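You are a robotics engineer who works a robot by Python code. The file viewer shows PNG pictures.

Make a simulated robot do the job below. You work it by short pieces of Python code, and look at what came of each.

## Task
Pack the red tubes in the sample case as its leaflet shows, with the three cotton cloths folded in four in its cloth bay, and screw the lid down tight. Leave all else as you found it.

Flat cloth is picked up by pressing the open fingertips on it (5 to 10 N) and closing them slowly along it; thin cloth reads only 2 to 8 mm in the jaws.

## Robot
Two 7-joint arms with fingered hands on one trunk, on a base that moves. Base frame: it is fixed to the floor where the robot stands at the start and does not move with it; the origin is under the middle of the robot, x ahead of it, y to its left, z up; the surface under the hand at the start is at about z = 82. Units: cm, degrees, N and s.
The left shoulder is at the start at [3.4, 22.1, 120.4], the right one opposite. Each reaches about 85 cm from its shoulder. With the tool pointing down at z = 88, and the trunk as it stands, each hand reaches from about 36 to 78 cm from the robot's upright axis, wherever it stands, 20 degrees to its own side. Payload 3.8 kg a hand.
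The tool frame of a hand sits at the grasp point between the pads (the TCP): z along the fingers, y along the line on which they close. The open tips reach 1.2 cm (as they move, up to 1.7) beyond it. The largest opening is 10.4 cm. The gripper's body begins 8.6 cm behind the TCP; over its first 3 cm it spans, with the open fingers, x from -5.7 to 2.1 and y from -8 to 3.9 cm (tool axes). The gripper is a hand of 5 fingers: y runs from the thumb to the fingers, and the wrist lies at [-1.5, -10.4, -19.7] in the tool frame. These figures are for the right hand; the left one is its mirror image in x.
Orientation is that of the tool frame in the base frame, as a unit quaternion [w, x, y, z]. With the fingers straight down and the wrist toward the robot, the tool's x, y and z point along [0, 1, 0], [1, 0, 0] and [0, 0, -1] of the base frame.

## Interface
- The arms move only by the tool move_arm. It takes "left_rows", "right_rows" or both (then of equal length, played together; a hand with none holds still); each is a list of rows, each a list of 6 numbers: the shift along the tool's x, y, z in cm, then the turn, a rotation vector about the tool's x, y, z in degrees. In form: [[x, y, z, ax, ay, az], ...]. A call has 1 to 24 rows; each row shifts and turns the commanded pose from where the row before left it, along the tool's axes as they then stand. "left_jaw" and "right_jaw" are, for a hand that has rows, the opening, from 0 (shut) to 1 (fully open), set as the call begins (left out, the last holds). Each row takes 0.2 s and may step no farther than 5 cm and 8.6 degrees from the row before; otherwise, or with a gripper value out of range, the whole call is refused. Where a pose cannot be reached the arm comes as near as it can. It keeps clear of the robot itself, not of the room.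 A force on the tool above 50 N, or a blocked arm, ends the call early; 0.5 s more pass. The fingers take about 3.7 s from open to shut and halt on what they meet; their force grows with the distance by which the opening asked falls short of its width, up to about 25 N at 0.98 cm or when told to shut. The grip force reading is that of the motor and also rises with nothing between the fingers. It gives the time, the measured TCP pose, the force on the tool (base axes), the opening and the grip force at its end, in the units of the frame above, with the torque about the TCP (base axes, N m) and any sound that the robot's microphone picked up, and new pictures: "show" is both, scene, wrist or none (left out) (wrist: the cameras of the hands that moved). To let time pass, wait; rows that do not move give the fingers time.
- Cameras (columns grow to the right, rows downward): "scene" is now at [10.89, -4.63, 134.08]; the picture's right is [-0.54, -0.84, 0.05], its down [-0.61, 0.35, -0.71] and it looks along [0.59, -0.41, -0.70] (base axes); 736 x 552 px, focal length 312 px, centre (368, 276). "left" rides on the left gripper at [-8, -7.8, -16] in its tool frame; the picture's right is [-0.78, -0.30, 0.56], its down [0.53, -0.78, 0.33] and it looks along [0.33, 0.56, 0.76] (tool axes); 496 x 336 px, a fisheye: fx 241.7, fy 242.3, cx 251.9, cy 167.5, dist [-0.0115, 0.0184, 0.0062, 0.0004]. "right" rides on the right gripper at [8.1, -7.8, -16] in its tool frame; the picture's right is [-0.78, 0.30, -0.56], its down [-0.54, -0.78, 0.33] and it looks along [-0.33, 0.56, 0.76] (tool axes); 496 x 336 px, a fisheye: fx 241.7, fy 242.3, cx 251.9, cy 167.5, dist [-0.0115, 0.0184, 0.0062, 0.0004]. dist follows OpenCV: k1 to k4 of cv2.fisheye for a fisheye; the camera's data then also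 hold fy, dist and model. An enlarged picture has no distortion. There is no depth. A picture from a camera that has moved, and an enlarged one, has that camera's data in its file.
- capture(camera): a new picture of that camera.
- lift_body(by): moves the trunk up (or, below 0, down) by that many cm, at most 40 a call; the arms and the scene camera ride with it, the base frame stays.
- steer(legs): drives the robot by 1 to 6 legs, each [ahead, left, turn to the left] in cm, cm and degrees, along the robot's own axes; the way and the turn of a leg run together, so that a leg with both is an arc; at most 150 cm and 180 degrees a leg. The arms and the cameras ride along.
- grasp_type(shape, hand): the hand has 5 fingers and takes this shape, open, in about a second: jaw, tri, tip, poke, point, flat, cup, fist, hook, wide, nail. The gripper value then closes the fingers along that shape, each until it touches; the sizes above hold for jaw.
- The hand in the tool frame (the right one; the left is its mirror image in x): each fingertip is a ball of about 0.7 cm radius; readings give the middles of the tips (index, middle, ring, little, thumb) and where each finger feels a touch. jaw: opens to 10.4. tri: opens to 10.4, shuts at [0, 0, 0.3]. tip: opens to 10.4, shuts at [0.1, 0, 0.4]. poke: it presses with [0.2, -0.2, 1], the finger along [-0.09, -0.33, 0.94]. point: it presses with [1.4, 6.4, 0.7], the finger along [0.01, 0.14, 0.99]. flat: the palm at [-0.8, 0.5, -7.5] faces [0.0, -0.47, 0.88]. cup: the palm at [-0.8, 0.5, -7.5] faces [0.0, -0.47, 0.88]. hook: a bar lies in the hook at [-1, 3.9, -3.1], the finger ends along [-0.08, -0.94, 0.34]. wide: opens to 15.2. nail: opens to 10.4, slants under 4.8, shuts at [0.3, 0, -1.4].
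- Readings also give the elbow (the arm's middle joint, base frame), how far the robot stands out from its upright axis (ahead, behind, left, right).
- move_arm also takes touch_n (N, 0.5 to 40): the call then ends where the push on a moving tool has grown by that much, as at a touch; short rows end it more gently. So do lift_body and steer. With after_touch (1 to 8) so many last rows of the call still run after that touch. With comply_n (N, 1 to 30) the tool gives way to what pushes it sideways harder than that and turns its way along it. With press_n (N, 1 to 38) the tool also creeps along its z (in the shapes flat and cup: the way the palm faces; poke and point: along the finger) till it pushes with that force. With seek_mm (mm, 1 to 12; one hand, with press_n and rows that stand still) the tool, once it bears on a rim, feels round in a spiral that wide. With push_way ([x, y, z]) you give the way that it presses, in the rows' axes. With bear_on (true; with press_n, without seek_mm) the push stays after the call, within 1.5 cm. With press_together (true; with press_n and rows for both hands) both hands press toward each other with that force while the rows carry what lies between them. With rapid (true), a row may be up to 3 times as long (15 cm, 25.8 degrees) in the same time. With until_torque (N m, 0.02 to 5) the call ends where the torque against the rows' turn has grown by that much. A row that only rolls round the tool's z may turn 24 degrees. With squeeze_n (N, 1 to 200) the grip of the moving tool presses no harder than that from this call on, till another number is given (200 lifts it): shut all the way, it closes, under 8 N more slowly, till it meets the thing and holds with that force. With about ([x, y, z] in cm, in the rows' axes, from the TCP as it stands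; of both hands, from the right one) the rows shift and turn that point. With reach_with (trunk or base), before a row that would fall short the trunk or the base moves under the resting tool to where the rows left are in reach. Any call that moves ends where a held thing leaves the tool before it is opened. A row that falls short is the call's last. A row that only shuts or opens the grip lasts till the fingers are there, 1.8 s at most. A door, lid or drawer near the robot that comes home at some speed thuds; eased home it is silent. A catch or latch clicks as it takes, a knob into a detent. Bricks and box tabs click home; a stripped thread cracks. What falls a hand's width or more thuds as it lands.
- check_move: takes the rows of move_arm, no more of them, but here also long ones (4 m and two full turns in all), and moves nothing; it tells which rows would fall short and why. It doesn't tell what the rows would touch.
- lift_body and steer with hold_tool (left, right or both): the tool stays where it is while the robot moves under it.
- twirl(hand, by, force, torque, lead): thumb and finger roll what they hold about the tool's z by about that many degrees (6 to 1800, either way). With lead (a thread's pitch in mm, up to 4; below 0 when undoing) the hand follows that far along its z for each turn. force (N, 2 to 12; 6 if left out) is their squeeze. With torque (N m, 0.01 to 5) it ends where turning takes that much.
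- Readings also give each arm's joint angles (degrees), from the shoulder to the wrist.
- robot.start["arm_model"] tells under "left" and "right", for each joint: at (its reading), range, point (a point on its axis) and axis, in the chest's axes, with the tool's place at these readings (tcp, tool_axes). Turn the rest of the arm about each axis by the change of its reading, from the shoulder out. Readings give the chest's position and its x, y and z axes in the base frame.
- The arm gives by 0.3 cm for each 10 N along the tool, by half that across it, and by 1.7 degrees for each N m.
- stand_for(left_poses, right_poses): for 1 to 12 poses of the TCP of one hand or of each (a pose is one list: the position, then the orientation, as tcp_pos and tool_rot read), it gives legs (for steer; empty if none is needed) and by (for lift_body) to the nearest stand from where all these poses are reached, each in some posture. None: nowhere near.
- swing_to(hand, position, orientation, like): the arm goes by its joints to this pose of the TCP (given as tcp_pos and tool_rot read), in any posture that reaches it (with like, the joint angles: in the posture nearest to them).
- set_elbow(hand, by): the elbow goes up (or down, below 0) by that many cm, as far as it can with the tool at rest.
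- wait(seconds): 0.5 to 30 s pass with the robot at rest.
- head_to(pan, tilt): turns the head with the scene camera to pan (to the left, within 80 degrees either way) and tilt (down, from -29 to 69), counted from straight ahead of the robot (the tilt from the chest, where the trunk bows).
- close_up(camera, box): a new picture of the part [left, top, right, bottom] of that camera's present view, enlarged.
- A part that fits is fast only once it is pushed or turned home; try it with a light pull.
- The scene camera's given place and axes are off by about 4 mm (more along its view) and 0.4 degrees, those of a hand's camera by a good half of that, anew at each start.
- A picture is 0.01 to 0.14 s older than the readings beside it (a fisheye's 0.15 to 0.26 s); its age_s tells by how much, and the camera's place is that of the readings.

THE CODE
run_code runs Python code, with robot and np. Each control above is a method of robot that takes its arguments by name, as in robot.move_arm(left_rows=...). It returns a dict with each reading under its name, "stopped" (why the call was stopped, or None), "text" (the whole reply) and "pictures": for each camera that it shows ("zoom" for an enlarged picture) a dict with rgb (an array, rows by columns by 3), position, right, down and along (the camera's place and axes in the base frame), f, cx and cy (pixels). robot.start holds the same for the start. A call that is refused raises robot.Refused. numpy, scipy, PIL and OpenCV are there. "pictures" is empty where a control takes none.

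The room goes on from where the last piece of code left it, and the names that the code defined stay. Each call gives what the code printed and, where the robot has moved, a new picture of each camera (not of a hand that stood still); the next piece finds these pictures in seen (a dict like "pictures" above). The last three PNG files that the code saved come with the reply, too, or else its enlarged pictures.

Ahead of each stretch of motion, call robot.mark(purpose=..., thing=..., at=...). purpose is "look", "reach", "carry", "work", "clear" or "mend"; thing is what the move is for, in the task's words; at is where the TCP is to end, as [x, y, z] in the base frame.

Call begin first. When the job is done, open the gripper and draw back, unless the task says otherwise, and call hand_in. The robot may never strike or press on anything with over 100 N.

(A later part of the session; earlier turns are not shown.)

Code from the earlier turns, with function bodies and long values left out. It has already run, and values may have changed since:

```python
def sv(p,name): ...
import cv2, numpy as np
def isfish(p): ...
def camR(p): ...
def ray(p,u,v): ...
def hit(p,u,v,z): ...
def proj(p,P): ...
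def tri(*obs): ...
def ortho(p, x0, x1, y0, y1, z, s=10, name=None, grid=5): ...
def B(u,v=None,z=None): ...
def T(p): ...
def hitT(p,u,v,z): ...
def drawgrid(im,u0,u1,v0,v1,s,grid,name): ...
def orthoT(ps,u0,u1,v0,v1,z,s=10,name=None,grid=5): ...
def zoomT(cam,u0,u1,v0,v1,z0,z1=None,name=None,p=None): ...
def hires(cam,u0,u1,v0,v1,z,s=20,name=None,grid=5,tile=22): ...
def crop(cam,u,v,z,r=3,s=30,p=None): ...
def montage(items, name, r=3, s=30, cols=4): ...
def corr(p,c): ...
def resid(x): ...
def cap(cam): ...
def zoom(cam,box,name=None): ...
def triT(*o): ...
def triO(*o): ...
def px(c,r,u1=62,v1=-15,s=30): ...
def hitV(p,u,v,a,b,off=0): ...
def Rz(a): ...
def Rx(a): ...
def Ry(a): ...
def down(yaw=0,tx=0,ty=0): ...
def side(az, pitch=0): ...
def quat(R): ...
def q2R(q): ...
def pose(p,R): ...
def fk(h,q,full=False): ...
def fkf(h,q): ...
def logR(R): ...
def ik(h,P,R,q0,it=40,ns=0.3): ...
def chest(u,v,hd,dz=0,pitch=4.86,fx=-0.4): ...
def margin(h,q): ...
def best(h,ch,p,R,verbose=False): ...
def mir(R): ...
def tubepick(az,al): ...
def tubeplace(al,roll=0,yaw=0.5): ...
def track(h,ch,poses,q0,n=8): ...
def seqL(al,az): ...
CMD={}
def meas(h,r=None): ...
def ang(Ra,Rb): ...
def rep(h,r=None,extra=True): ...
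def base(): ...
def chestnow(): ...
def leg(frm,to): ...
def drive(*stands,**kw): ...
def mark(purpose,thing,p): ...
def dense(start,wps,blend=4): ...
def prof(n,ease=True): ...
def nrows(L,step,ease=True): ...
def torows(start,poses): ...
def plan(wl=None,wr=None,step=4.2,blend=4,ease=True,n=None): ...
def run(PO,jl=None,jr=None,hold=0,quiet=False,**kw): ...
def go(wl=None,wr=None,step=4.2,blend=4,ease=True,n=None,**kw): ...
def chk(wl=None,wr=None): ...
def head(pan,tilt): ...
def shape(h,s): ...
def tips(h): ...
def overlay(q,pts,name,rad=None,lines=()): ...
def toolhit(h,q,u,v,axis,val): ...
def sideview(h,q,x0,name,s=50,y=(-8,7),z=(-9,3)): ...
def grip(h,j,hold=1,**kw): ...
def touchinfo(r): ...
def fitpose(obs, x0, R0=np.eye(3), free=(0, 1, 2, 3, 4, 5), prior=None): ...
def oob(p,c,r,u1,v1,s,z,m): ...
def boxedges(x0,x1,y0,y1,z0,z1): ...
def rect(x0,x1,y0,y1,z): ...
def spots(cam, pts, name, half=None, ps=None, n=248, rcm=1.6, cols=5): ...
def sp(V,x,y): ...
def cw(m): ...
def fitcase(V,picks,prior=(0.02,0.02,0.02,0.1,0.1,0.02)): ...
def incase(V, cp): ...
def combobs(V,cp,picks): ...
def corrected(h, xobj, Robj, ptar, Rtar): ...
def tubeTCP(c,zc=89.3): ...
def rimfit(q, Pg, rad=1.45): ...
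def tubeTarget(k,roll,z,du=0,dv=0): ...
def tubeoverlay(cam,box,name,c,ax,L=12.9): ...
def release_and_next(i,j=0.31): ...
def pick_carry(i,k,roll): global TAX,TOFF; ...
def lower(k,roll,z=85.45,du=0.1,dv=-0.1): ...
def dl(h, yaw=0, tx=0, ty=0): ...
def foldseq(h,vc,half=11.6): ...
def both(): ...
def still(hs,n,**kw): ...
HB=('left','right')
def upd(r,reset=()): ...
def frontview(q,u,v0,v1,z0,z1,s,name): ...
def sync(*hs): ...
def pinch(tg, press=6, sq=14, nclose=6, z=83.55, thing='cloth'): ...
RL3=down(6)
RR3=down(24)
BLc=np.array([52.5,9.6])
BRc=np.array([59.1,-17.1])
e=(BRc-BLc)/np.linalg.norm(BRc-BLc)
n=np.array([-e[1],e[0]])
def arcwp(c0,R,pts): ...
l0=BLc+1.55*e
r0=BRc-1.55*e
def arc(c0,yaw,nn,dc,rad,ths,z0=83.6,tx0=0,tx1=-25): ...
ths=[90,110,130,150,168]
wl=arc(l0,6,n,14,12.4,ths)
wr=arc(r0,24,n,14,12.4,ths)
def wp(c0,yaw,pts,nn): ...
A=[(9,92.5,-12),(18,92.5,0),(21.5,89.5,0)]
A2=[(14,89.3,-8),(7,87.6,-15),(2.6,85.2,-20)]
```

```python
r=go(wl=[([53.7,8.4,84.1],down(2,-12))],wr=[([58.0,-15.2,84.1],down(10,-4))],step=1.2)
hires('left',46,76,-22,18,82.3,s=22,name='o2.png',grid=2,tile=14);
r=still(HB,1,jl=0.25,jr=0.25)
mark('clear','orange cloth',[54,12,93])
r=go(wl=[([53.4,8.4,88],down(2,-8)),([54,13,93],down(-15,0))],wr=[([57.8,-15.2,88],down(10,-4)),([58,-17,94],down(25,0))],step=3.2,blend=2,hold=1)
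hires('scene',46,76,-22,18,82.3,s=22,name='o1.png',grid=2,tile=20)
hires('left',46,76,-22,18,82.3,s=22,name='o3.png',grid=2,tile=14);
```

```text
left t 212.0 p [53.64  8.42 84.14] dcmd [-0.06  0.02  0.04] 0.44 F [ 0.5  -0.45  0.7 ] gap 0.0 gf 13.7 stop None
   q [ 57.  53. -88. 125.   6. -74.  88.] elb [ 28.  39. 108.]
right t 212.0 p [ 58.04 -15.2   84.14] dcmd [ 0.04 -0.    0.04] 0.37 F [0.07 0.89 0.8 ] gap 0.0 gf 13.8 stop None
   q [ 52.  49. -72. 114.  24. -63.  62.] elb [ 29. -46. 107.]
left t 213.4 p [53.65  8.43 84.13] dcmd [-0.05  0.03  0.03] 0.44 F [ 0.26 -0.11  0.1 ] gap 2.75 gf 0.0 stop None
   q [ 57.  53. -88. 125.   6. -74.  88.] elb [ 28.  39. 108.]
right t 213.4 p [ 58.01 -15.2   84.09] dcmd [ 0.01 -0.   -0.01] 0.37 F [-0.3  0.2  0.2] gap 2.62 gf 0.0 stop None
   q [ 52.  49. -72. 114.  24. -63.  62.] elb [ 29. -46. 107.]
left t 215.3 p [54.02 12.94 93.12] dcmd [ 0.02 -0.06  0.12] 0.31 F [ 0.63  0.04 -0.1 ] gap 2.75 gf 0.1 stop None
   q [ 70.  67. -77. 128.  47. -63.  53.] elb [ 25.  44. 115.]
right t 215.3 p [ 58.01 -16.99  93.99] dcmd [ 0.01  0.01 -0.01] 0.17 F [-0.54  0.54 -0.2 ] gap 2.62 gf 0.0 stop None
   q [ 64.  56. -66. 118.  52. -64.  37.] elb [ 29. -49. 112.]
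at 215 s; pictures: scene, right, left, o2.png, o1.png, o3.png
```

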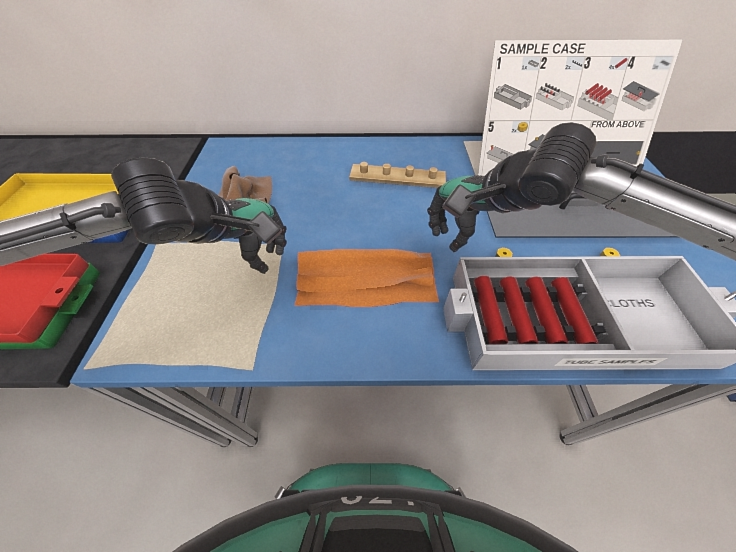

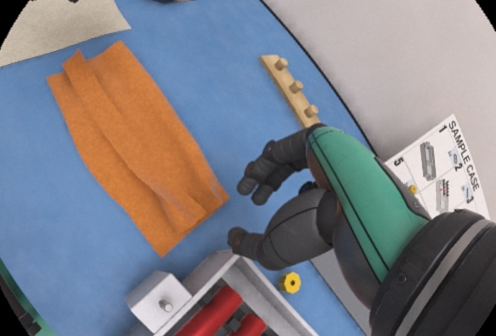

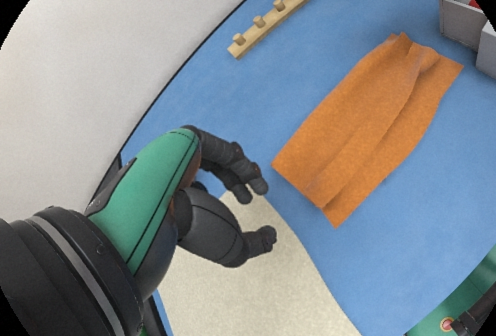

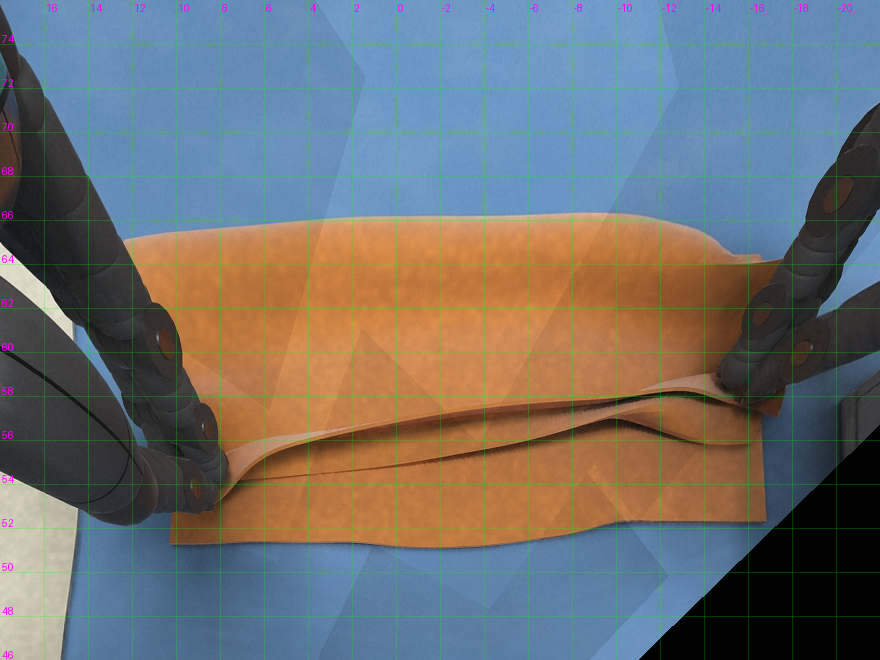

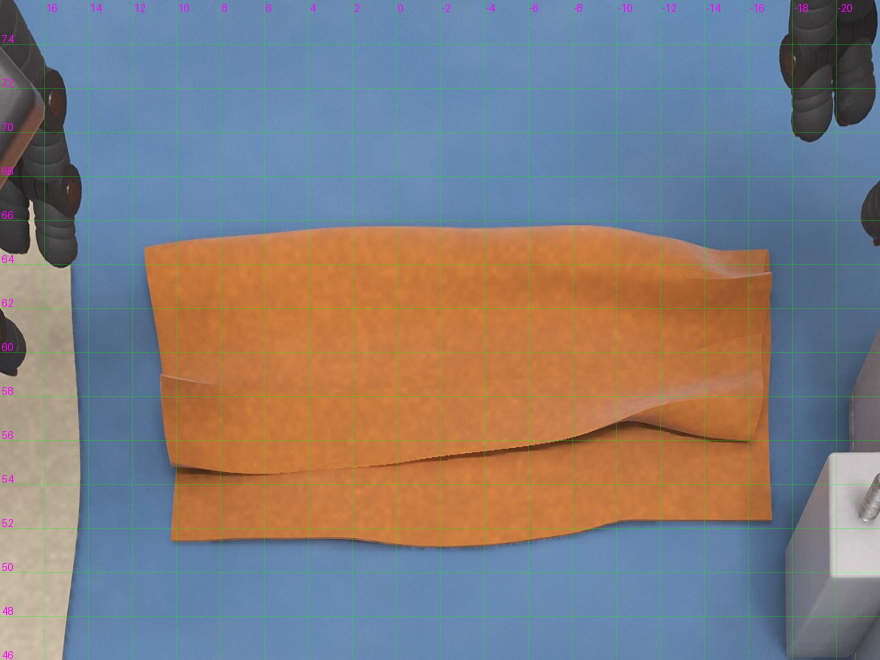

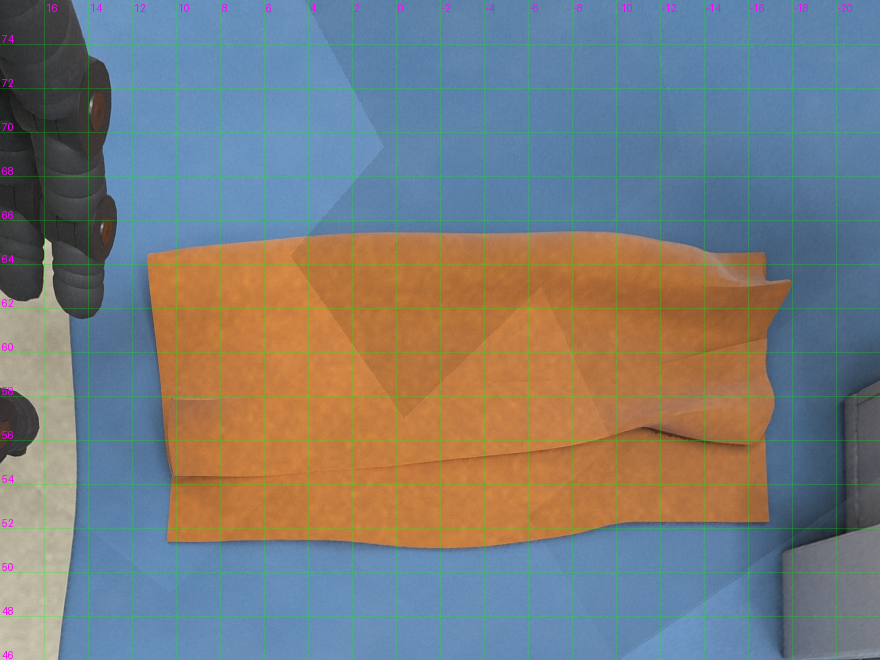

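```python
mark('mend','orange cloth',[64.5,7.8,83])
RL=dl('left',18,0,1); RR=dl('right',18,0,1)
r=go(wl=[([63,8.5,89],RL),([64.4,7.8,85.5],RL)],wr=[([63.5,-11,89],RR),([64.6,-10.0,85.5],RR)],jl=0.28,jr=0.28,step=3.5,blend=2)
r=pinch({'left':(64.4,7.8,RL),'right':(64.6,-10.0,RR)},z=83.7)
pl=CMD['left'][0]; pr=CMD['right'][0]
hires('scene',46,76,-22,18,82.3,s=22,name='o1.png',grid=2,tile=20)
r=go(wl=[(pl+[-1.0,0,4.5],RL)],wr=[(pr+[-1.0,0,4.5],RR)],step=1.8,hold=1); both()
zoom('left',[200,30,496,336],'z1.png'); zoom('right',[0,30,296,336],'z2.png');
```

```text
left t 217.3 p [64.36  7.84 85.5 ] dcmd [-0.04  0.04  0.  ] 0.23 F [ 0.3 -0.2  0.2] gap 3.0 gf 0.0 stop None
   q [ 70.  45. -82.  98.  46. -52.  45.] elb [ 33.  37. 111.]
right t 217.3 p [64.51 -9.96 85.42] dcmd [-0.09  0.04 -0.08] 0.24 F [0.07 0.35 0.3 ] gap 2.85 gf 0.1 stop None
   q [ 62.  35. -73.  95.  39. -60.  45.] elb [ 35. -41. 107.]
left t 219.4 p [64.38  7.77 83.17] dcmd [0. 0. 0.] 0.0 F [0.33 0.24 5.4 ] gap 3.05 gf 0.0 stop None
   q [ 67.  44. -83.  95.  44. -50.  45.] elb [ 33.  36. 110.]
right t 219.4 p [64.56 -9.9  83.12] dcmd [0. 0. 0.] 0.0 F [-0.13 -0.48  5.2 ] gap 2.88 gf 0.0 stop None
   q [ 60.  34. -74.  92.  37. -58.  45.] elb [ 34. -40. 106.]
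left t 222.7 p [64.35  7.69 83.21] dcmd [0. 0. 0.] 0.0 F [ 0.56 -1.39  5.8 ] gap 0.0 gf 14.0 stop None
   q [ 67.  44. -83.  95.  44. -50.  46.] elb [ 33.  36. 110.]
right t 222.7 p [64.52 -9.74 83.23] dcmd [0. 0. 0.] 0.0 F [-0.39  2.32  5.9 ] gap 0.0 gf 14.1 stop None
   q [ 60.  34. -74.  92.  37. -58.  45.] elb [ 34. -40. 106.]
left [[-0.78, 0.27, 0.38], [0.9, 0.06, 0.38]] [0.03, -1.18, 0.29]
right [[0.8, 0.62, 0.39], [-1.41, 0.25, 0.47]] [-0.09, -0.99, 0.32]
left t 224.2 p [63.34  7.77 87.33] dcmd [-0.    0.08 -0.38] 0.37 F [ 0.69 -3.06 -0.1 ] gap 0.0 gf 14.0 stop None
   q [ 70.  47. -81. 102.  46. -55.  46.] elb [ 33.  37. 111.]
right t 224.2 p [63.57 -9.87 87.37] dcmd [ 0.05 -0.13 -0.36] 0.34 F [-0.35  3.31 -0.2 ] gap 0.0 gf 14.0 stop None
   q [ 62.  36. -71.  99.  39. -64.  46.] elb [ 34. -41. 107.]
left [[-0.89, 0.24, 0.43], [0.9, 0.06, 0.38]] [0.03, -1.18, 0.29] None
right [[0.89, 0.62, 0.48], [-1.36, 0.27, 0.45]] [-0.02, -0.99, 0.39] None
at 224 s; pictures: scene, right, left, o1.png, z1.png, z2.png
```

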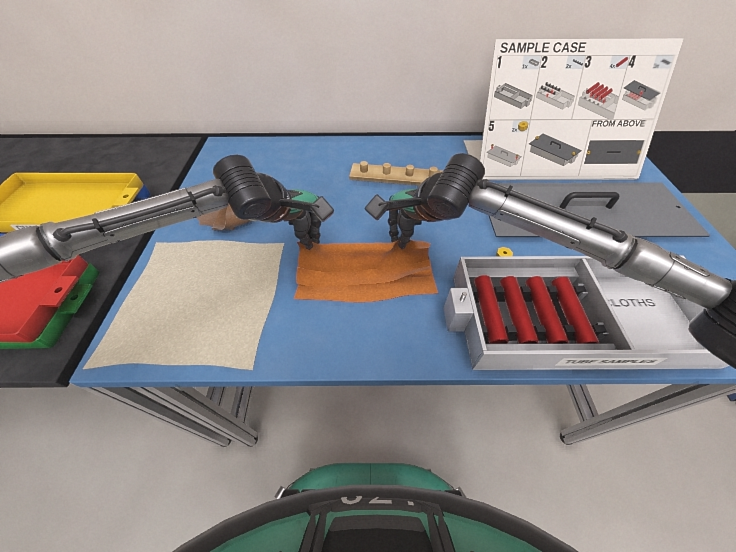

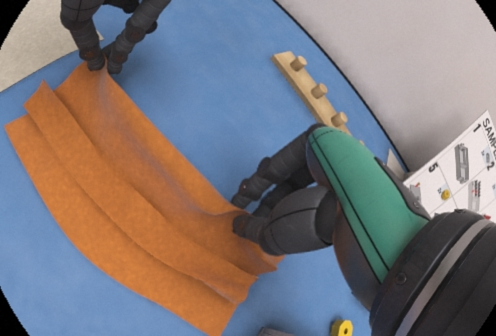

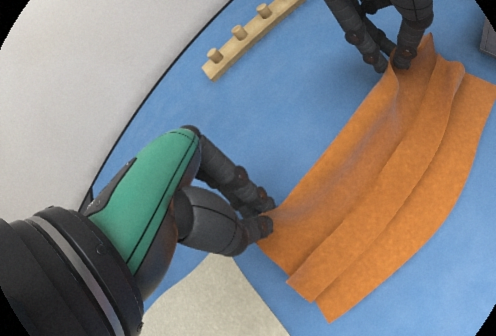

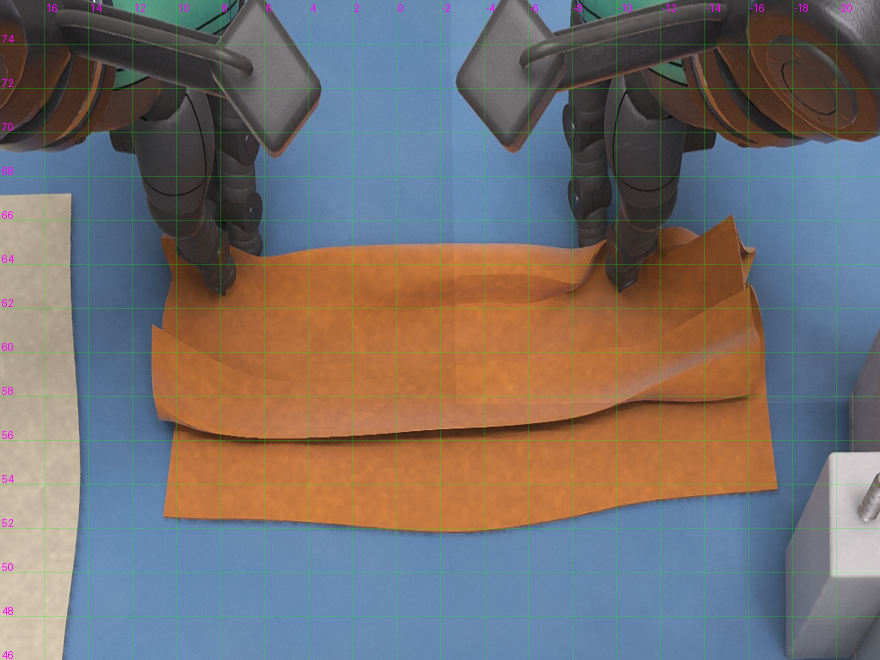

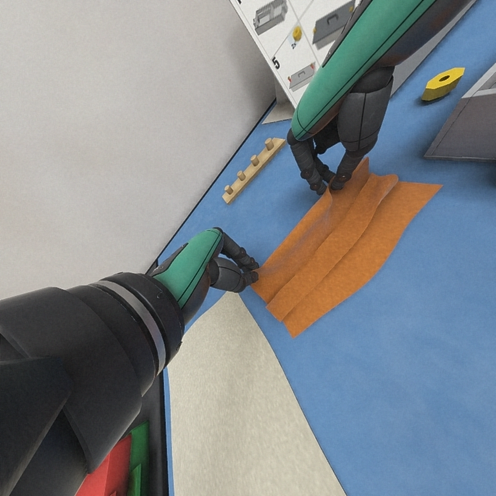

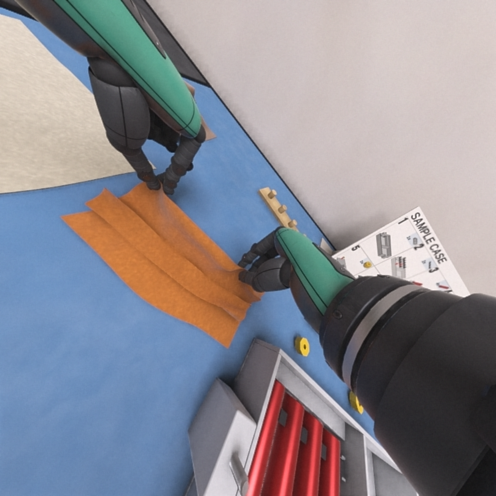

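```python
sync(*HB); pl=CMD['left'][0]; pr=CMD['right'][0]
r=go(wl=[([60,pl[1]-0.25,93],RL),([56,pl[1]-0.25,99.5],RL)],wr=[([60,pr[1]+0.25,93],RR),([56,pr[1]+.25,99.5],RR)],step=2.6,hold=3); both()
q=zoomT('scene',50,60,-19,15,81,100,name='z1.png'); frontview(q,55.7,-20,16,78,101,24,'o1.png')
zoom('left',[220,30,496,336],'z2.png');
```

```text
left t 226.6 p [56.06  7.59 99.48] dcmd [ 0.06  0.07 -0.02] 0.45 F [ 0.85 -1.06 -0.2 ] gap 0.0 gf 13.8 stop None
   q [ 78.  56. -74. 123.  57. -71.  50.] elb [ 30.  41. 116.]
right t 226.6 p [56.1  -9.63 99.49] dcmd [ 0.1  -0.01 -0.01] 0.28 F [-0.35  1.15 -0.1 ] gap 0.0 gf 13.6 stop None
   q [ 68.  43. -64. 120.  48. -82.  52.] elb [ 34. -44. 111.]
left [[-0.91, 0.13, 0.42], [0.9, 0.06, 0.38]] [0.03, -1.18, 0.29] None
right [[0.99, 0.59, 0.56], [-1.36, 0.27, 0.45]] [-0.02, -0.99, 0.39] None
at 228 s; pictures: scene, right, left, z1.png, o1.png, z2.png
```

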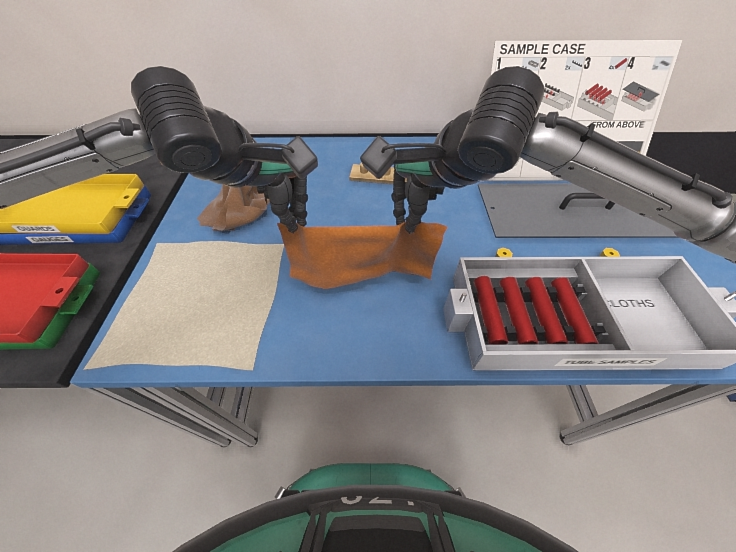

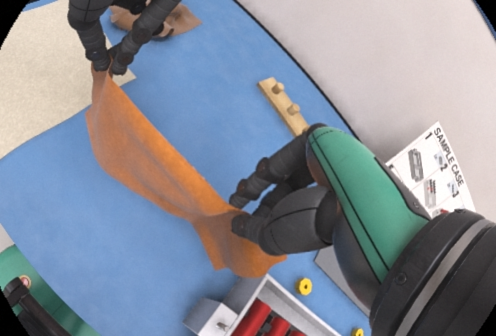

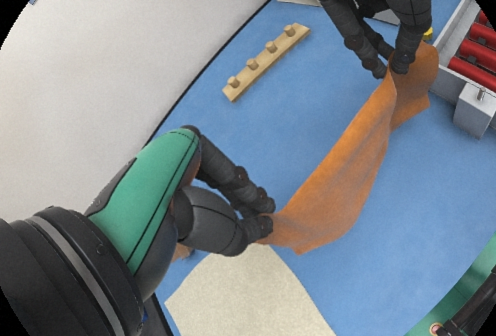

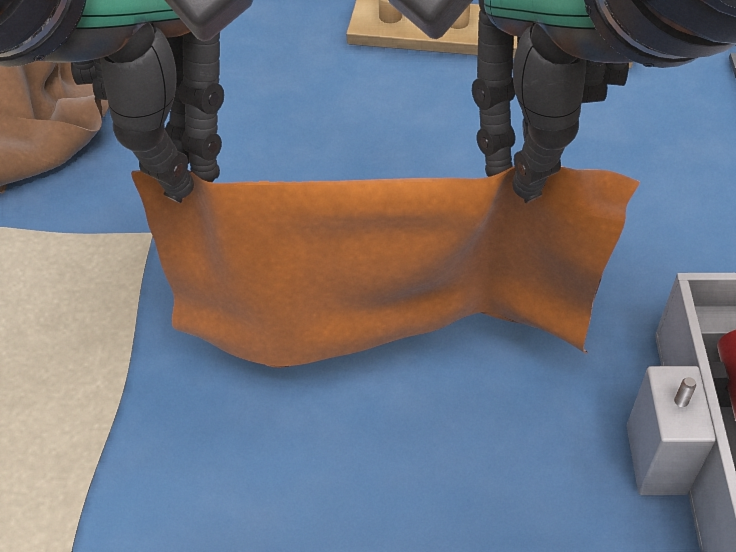

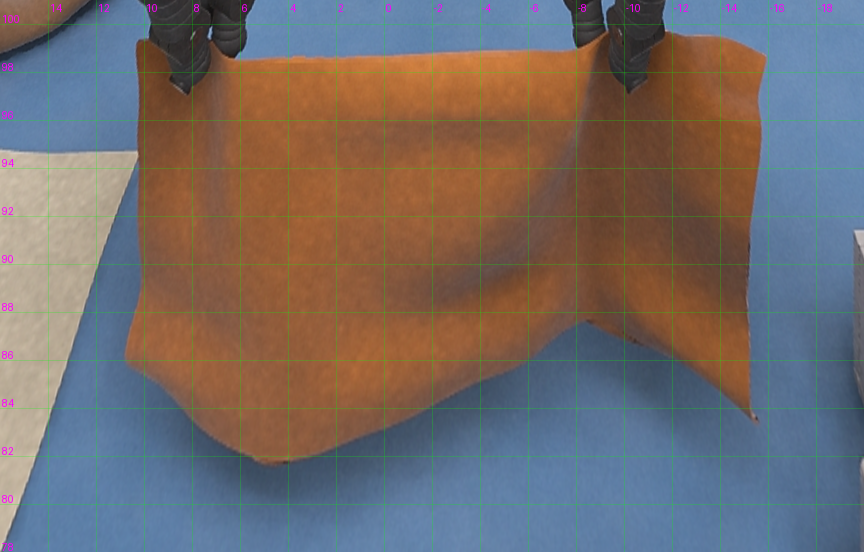

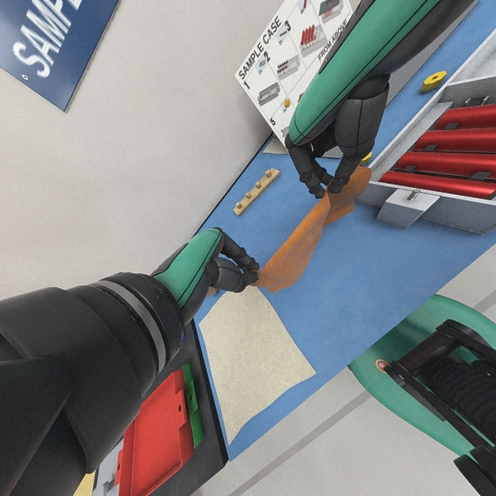

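```python
pl=CMD['left'][0]; pr=CMD['right'][0]
mark('work','orange cloth',[70,pl[1],84.1])
A=[(58,96.8),(70.2,84.2)]
r=go(wl=[([u,pl[1],z],RL) for u,z in A],wr=[([u,pr[1],z],RR) for u,z in A],step=1.8,blend=2); both()
r=still(HB,1,jl=0.25,jr=0.25)
hires('scene',50,78,-22,18,82.3,s=22,name='o1.png',grid=2,tile=20)
hires('left',50,78,-22,18,82.3,s=22,name='o2.png',grid=2,tile=14);
```

```text
left t 231.2 p [70.25  7.54 84.15] dcmd [ 0.05  0.02 -0.05] 0.49 F [ 0.37 -1.47  0.6 ] gap 0.0 gf 14.0 stop None
   q [ 71.  36. -82.  79.  53. -48.  34.] elb [ 36.  33. 110.]
right t 231.2 p [70.24 -9.63 84.1 ] dcmd [ 0.04 -0.02 -0.1 ] 0.45 F [-0.24  0.87  0.4 ] gap 0.0 gf 14.0 stop None
   q [ 64.  27. -72.  77.  43. -55.  36.] elb [ 37. -37. 107.]
left [[-0.91, 0.13, 0.42], [0.9, 0.06, 0.38]] [0.03, -1.18, 0.29] None
right [[0.99, 0.59, 0.56], [-1.36, 0.27, 0.45]] [-0.02, -0.99, 0.39] None
left t 232.5 p [70.25  7.58 84.14] dcmd [ 0.05  0.06 -0.06] 0.49 F [ 0.32 -0.52  0.1 ] gap 2.55 gf 0.0 stop None
   q [ 71.  36. -82.  80.  53. -48.  34.] elb [ 36.  33. 110.]
right t 232.5 p [70.27 -9.66 84.11] dcmd [ 0.07 -0.05 -0.09] 0.29 F [-0.37  0.39  0.  ] gap 2.7 gf 0.0 stop None
   q [ 64.  27. -72.  77.  43. -55.  36.] elb [ 37. -37. 107.]
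at 232 s; pictures: scene, right, left, o1.png, o2.png
```

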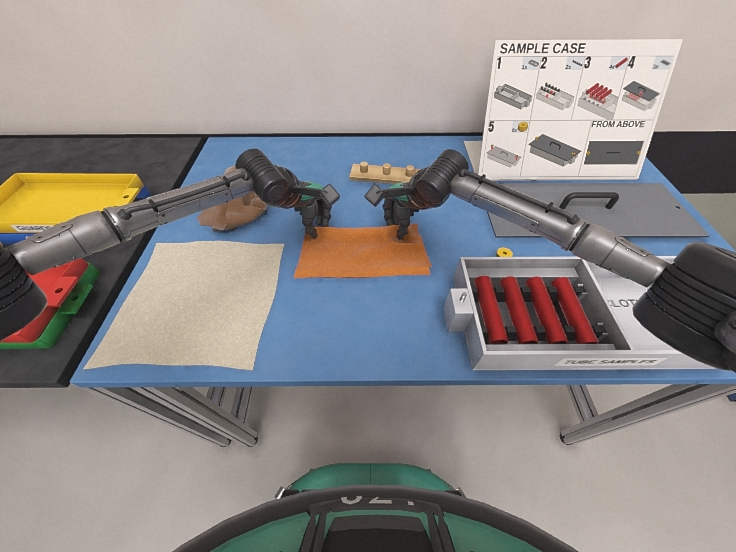

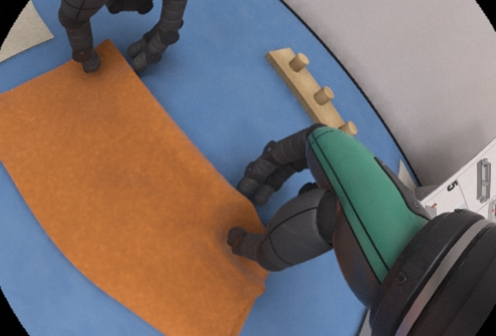

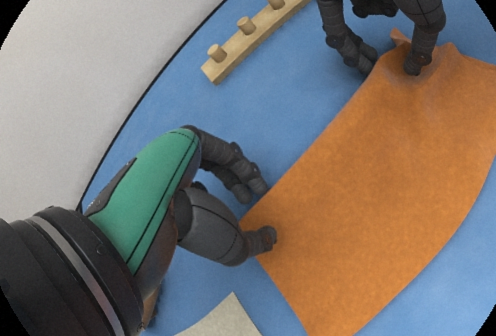

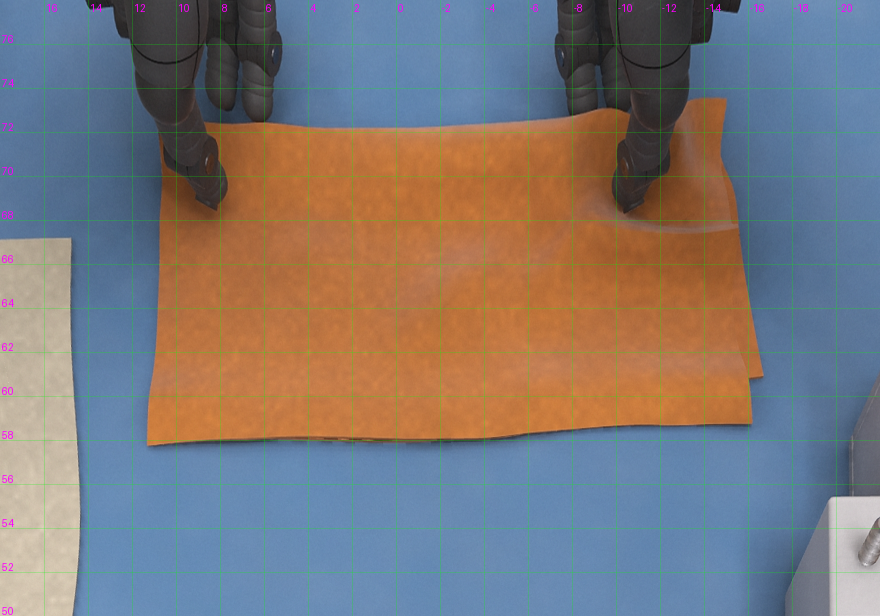

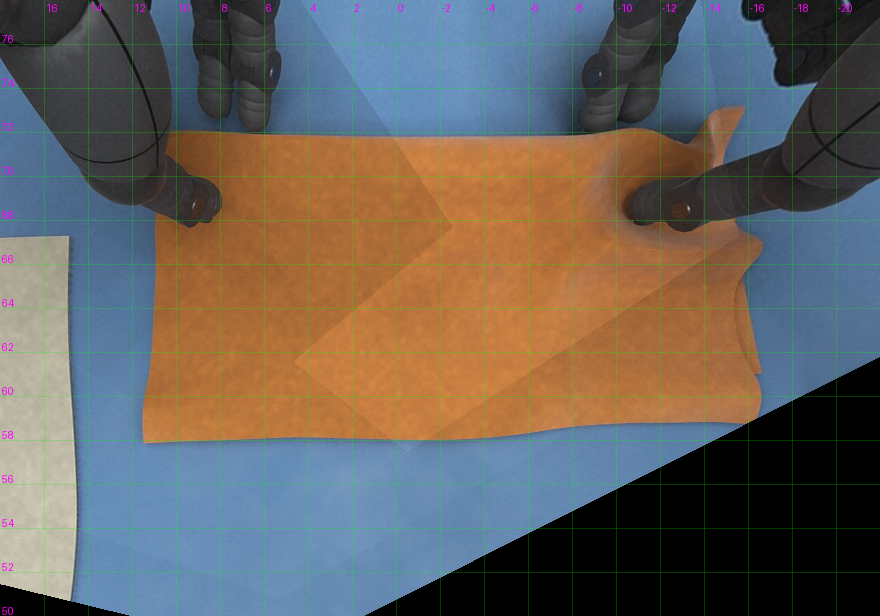

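```python
pl=CMD['left'][0]; pr=CMD['right'][0]
mark('reach','orange cloth',[65,-2.3,83])
RF=down(91)
wl=[(pl+[0,0,5],RL),([56,24,96],dl('left',15,0,1))]; wr=[(pr+[0,0,5],RR),([65,-3.5,91],down(75)),([65,-2.3,87.5],RF)]
chk(wl=wl,wr=wr+[([65,-2.3,83],RF),([62,-2.3,100],RF),([49,-58,106],RF),([49,-58,98],RF),([49,-49,85],down(91,0))])
r=go(wl=wl,wr=wr,step=4,blend=3,hold=1)
hires('scene',50,78,-22,18,82.3,s=22,name='o1.png',grid=2,tile=20)
hires('right',50,78,-22,18,82.3,s=22,name='o2.png',grid=2,tile=14);
zoomT('scene',57,75,-19,-6,82,85,name='z1.png');
```

```text
Traceback (most recent call last):
  File "code92", line 6, in <module>
    chk(wl=wl,wr=wr+[([65,-2.3,83],RF),([62,-2.3,100],RF),([49,-58,106],RF),([49,-58,98],RF),([49,-49,85],down(91,0))])
    ~~~^^^^^^^^^^^^^^^^^^^^^^^^^^^^^^^^^^^^^^^^^^^^^^^^^^^^^^^^^^^^^^^^^^^^^^^^^^^^^^^^^^^^^^^^^^^^^^^^^^^^^^^^^^^^^^^^
  File "code17", line 91, in chk
    print(robot.check_move(**a)['text'])
          ~~~~~~~~~~~~~~~~^^^^^
Refused: give rows for one hand, or as many for the one as for the other
at 232 s; pictures: none, as the robot has not moved
```

```python
chk(wr=wr+[([65,-2.3,83],RF),([62,-2.3,100],RF),([49,-58,106],RF),([49,-58,98],RF),([49,-49,85],down(91,0))])
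r=go(wl=wl,wr=wr,step=4,blend=3,hold=1)
hires('scene',50,78,-22,18,82.3,s=22,name='o1.png',grid=2,tile=20)
hires('right',50,78,-22,18,82.3,s=22,name='o2.png',grid=2,tile=14);
zoomT('scene',57,75,-19,-6,82,85,name='z1.png');
```

```text
every row is in reach
right fingertips at the last pose, as now bent (base frame): [[27.3, -61.5, 84.5], [28.9, -62.2, 84.5], [29.4, -65.3, 90.5], [30.5, -65.8, 91.1], [26.6, -65.7, 84.6]]
left t 236.0 p [56.19 24.04 96.02] dcmd [0.19 0.04 0.02] 0.64 F [ 0.69 -0.37 -0.3 ] gap 2.55 gf 0.1 stop None
   q [ 72.  82. -74. 120.  68. -52.  29.] elb [ 19.  46. 118.]
right t 236.0 p [65.08 -2.33 87.4 ] dcmd [ 0.08 -0.03 -0.1 ] 0.26 F [-0.43  0.26 -0.1 ] gap 2.7 gf 0.1 stop None
   q [ 69.  14. -66.  57.  92. -69. -59.] elb [ 39. -31. 109.]
at 236 s; pictures: scene, right, left, o1.png, o2.png, z1.png
```

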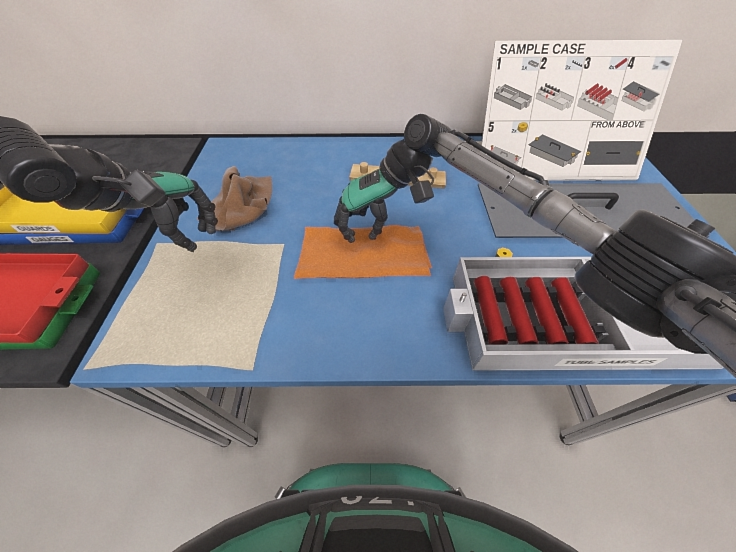

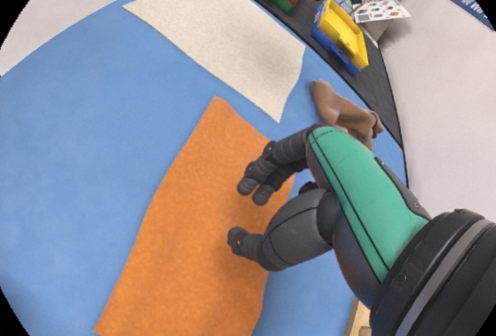

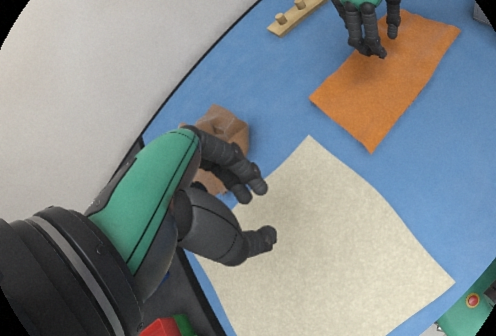

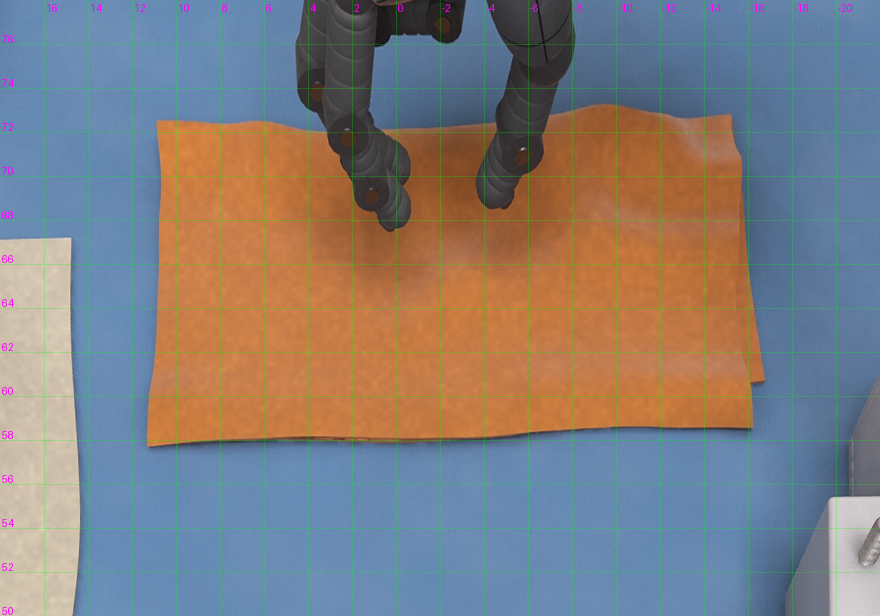

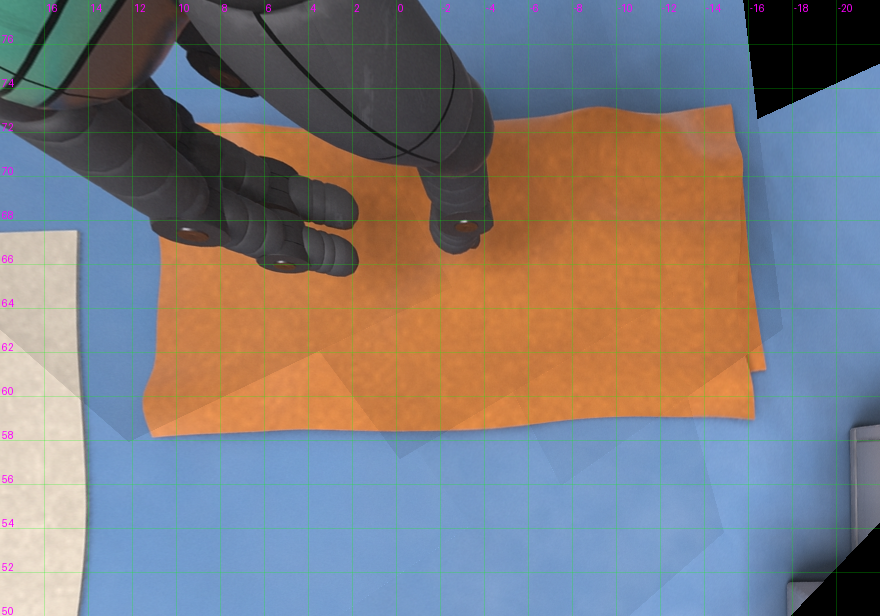

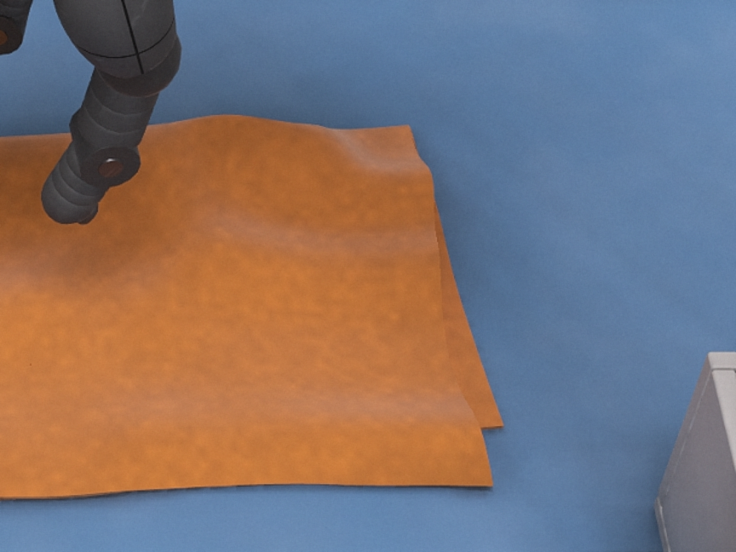

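```python
mark('work','orange cloth',[65.3,-2.4,83.2])
r=pinch({'right':(65.3,-2.4,RF)},z=83.8,press=7)
hires('scene',50,78,-22,18,82.3,s=22,name='o1.png',grid=2,tile=20)
pr=CMD['right'][0]
r=go(wr=[(pr+[0,0,6],RF)],step=1.8,hold=1); both()
zoomT('scene',55,75,-18,13,82,90,name='z1.png'); zoom('right',[60,60,330,336],'z2.png');
```

```text
right t 238.2 p [65.38 -2.44 83.12] dcmd [0. 0. 0.] 0.0 F [-0.59 -0.13  7.  ] gap 2.75 gf 0.0 stop None
   q [ 66.  11. -66.  50.  91. -66. -65.] elb [ 39. -29. 108.]
right t 241.2 p [65.32 -2.34 83.17] dcmd [0. 0. 0.] 0.0 F [-1.21 -0.48  7.7 ] gap 0.0 gf 13.8 stop None
   q [ 66.  11. -66.  50.  91. -66. -65.] elb [ 39. -29. 107.]
right [[0.8, 0.2, 0.42], [-0.9, 0.2, 0.42]] [0.06, -0.94, 0.27]
right t 242.9 p [65.33 -2.4  88.75] dcmd [ 0.01 -0.06 -0.42] 0.26 F [ 0.   0.  -0.4] gap 0.0 gf 14.4 stop None
   q [ 69.  14. -64.  58.  90. -70. -58.] elb [ 39. -31. 109.]
left [[-0.78, 1.96, 0.4], [0.93, 2.06, 0.38]] [-0.07, -2.12, 0.28] None
right [[0.8, 0.2, 0.42], [-0.9, 0.2, 0.42]] [-0.01, -0.88, 0.29] None
at 243 s; pictures: scene, right, o1.png, z1.png, z2.png
```

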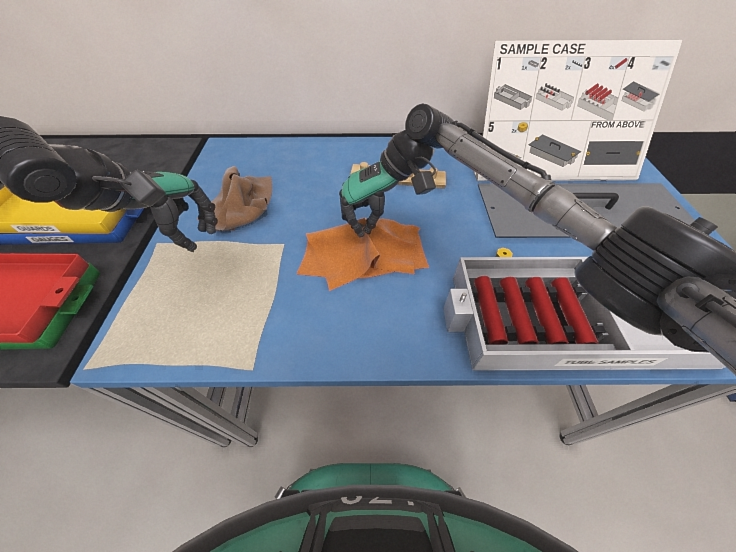

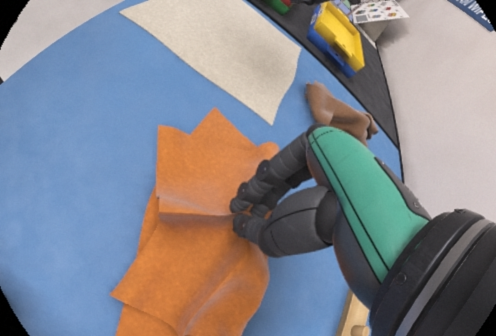

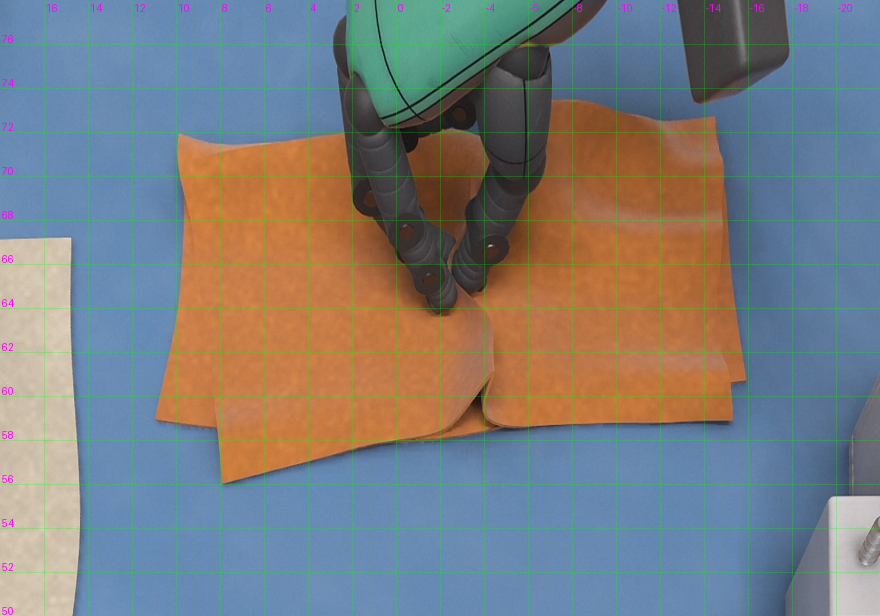

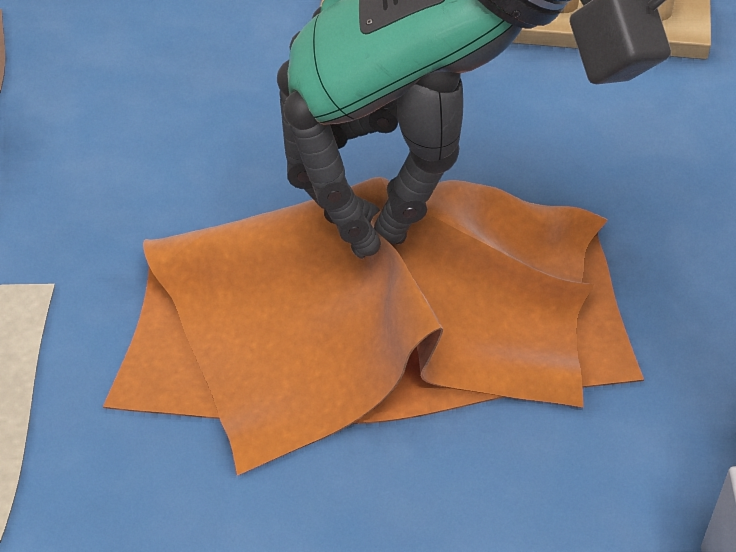

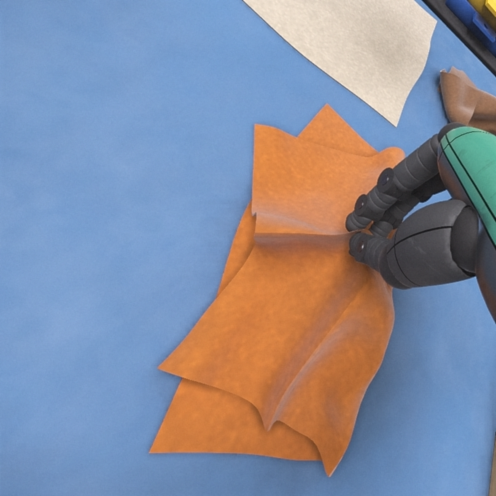

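```python
mark('mend','orange cloth',[65.3,-2.4,83.4])
sync('right')
r=go(wr=[([65.3,-2.4,83.35],RF)],step=2.0)
r=still(['right'],1,jr=0.4)
r=go(wr=[([65.3,-2.4,88],RF),([68,-14,91],RF)],step=3.5,blend=2,hold=1)
hires('scene',50,78,-22,18,82.3,s=22,name='o1.png',grid=2,tile=20)
hires('left',50,78,-22,18,82.3,s=22,name='o2.png',grid=2,tile=14);
zoom('right',[60,60,330,336],'z2.png');
```

```text
right t 244.2 p [65.31 -2.37 83.34] dcmd [ 0.01  0.03 -0.01] 0.46 F [-0.35  0.61  1.4 ] gap 0.0 gf 14.4 stop None
   q [ 66.  11. -65.  51.  89. -67. -64.] elb [ 39. -29. 107.]
right t 245.4 p [65.32 -2.46 83.3 ] dcmd [ 0.02 -0.06 -0.05] 0.48 F [-0.13  0.06  0.3 ] gap 3.95 gf 0.1 stop None
   q [ 66.  12. -65.  51.  89. -67. -64.] elb [ 39. -29. 107.]
right t 247.6 p [ 68.02 -14.09  91.05] dcmd [ 0.02 -0.09  0.05] 0.45 F [-0.04  0.09  0.  ] gap 3.95 gf 0.1 stop None
   q [ 71.  24. -60.  55.  95. -78. -69.] elb [ 39. -36. 111.]
at 248 s; pictures: scene, right, o1.png, o2.png, z2.png
```

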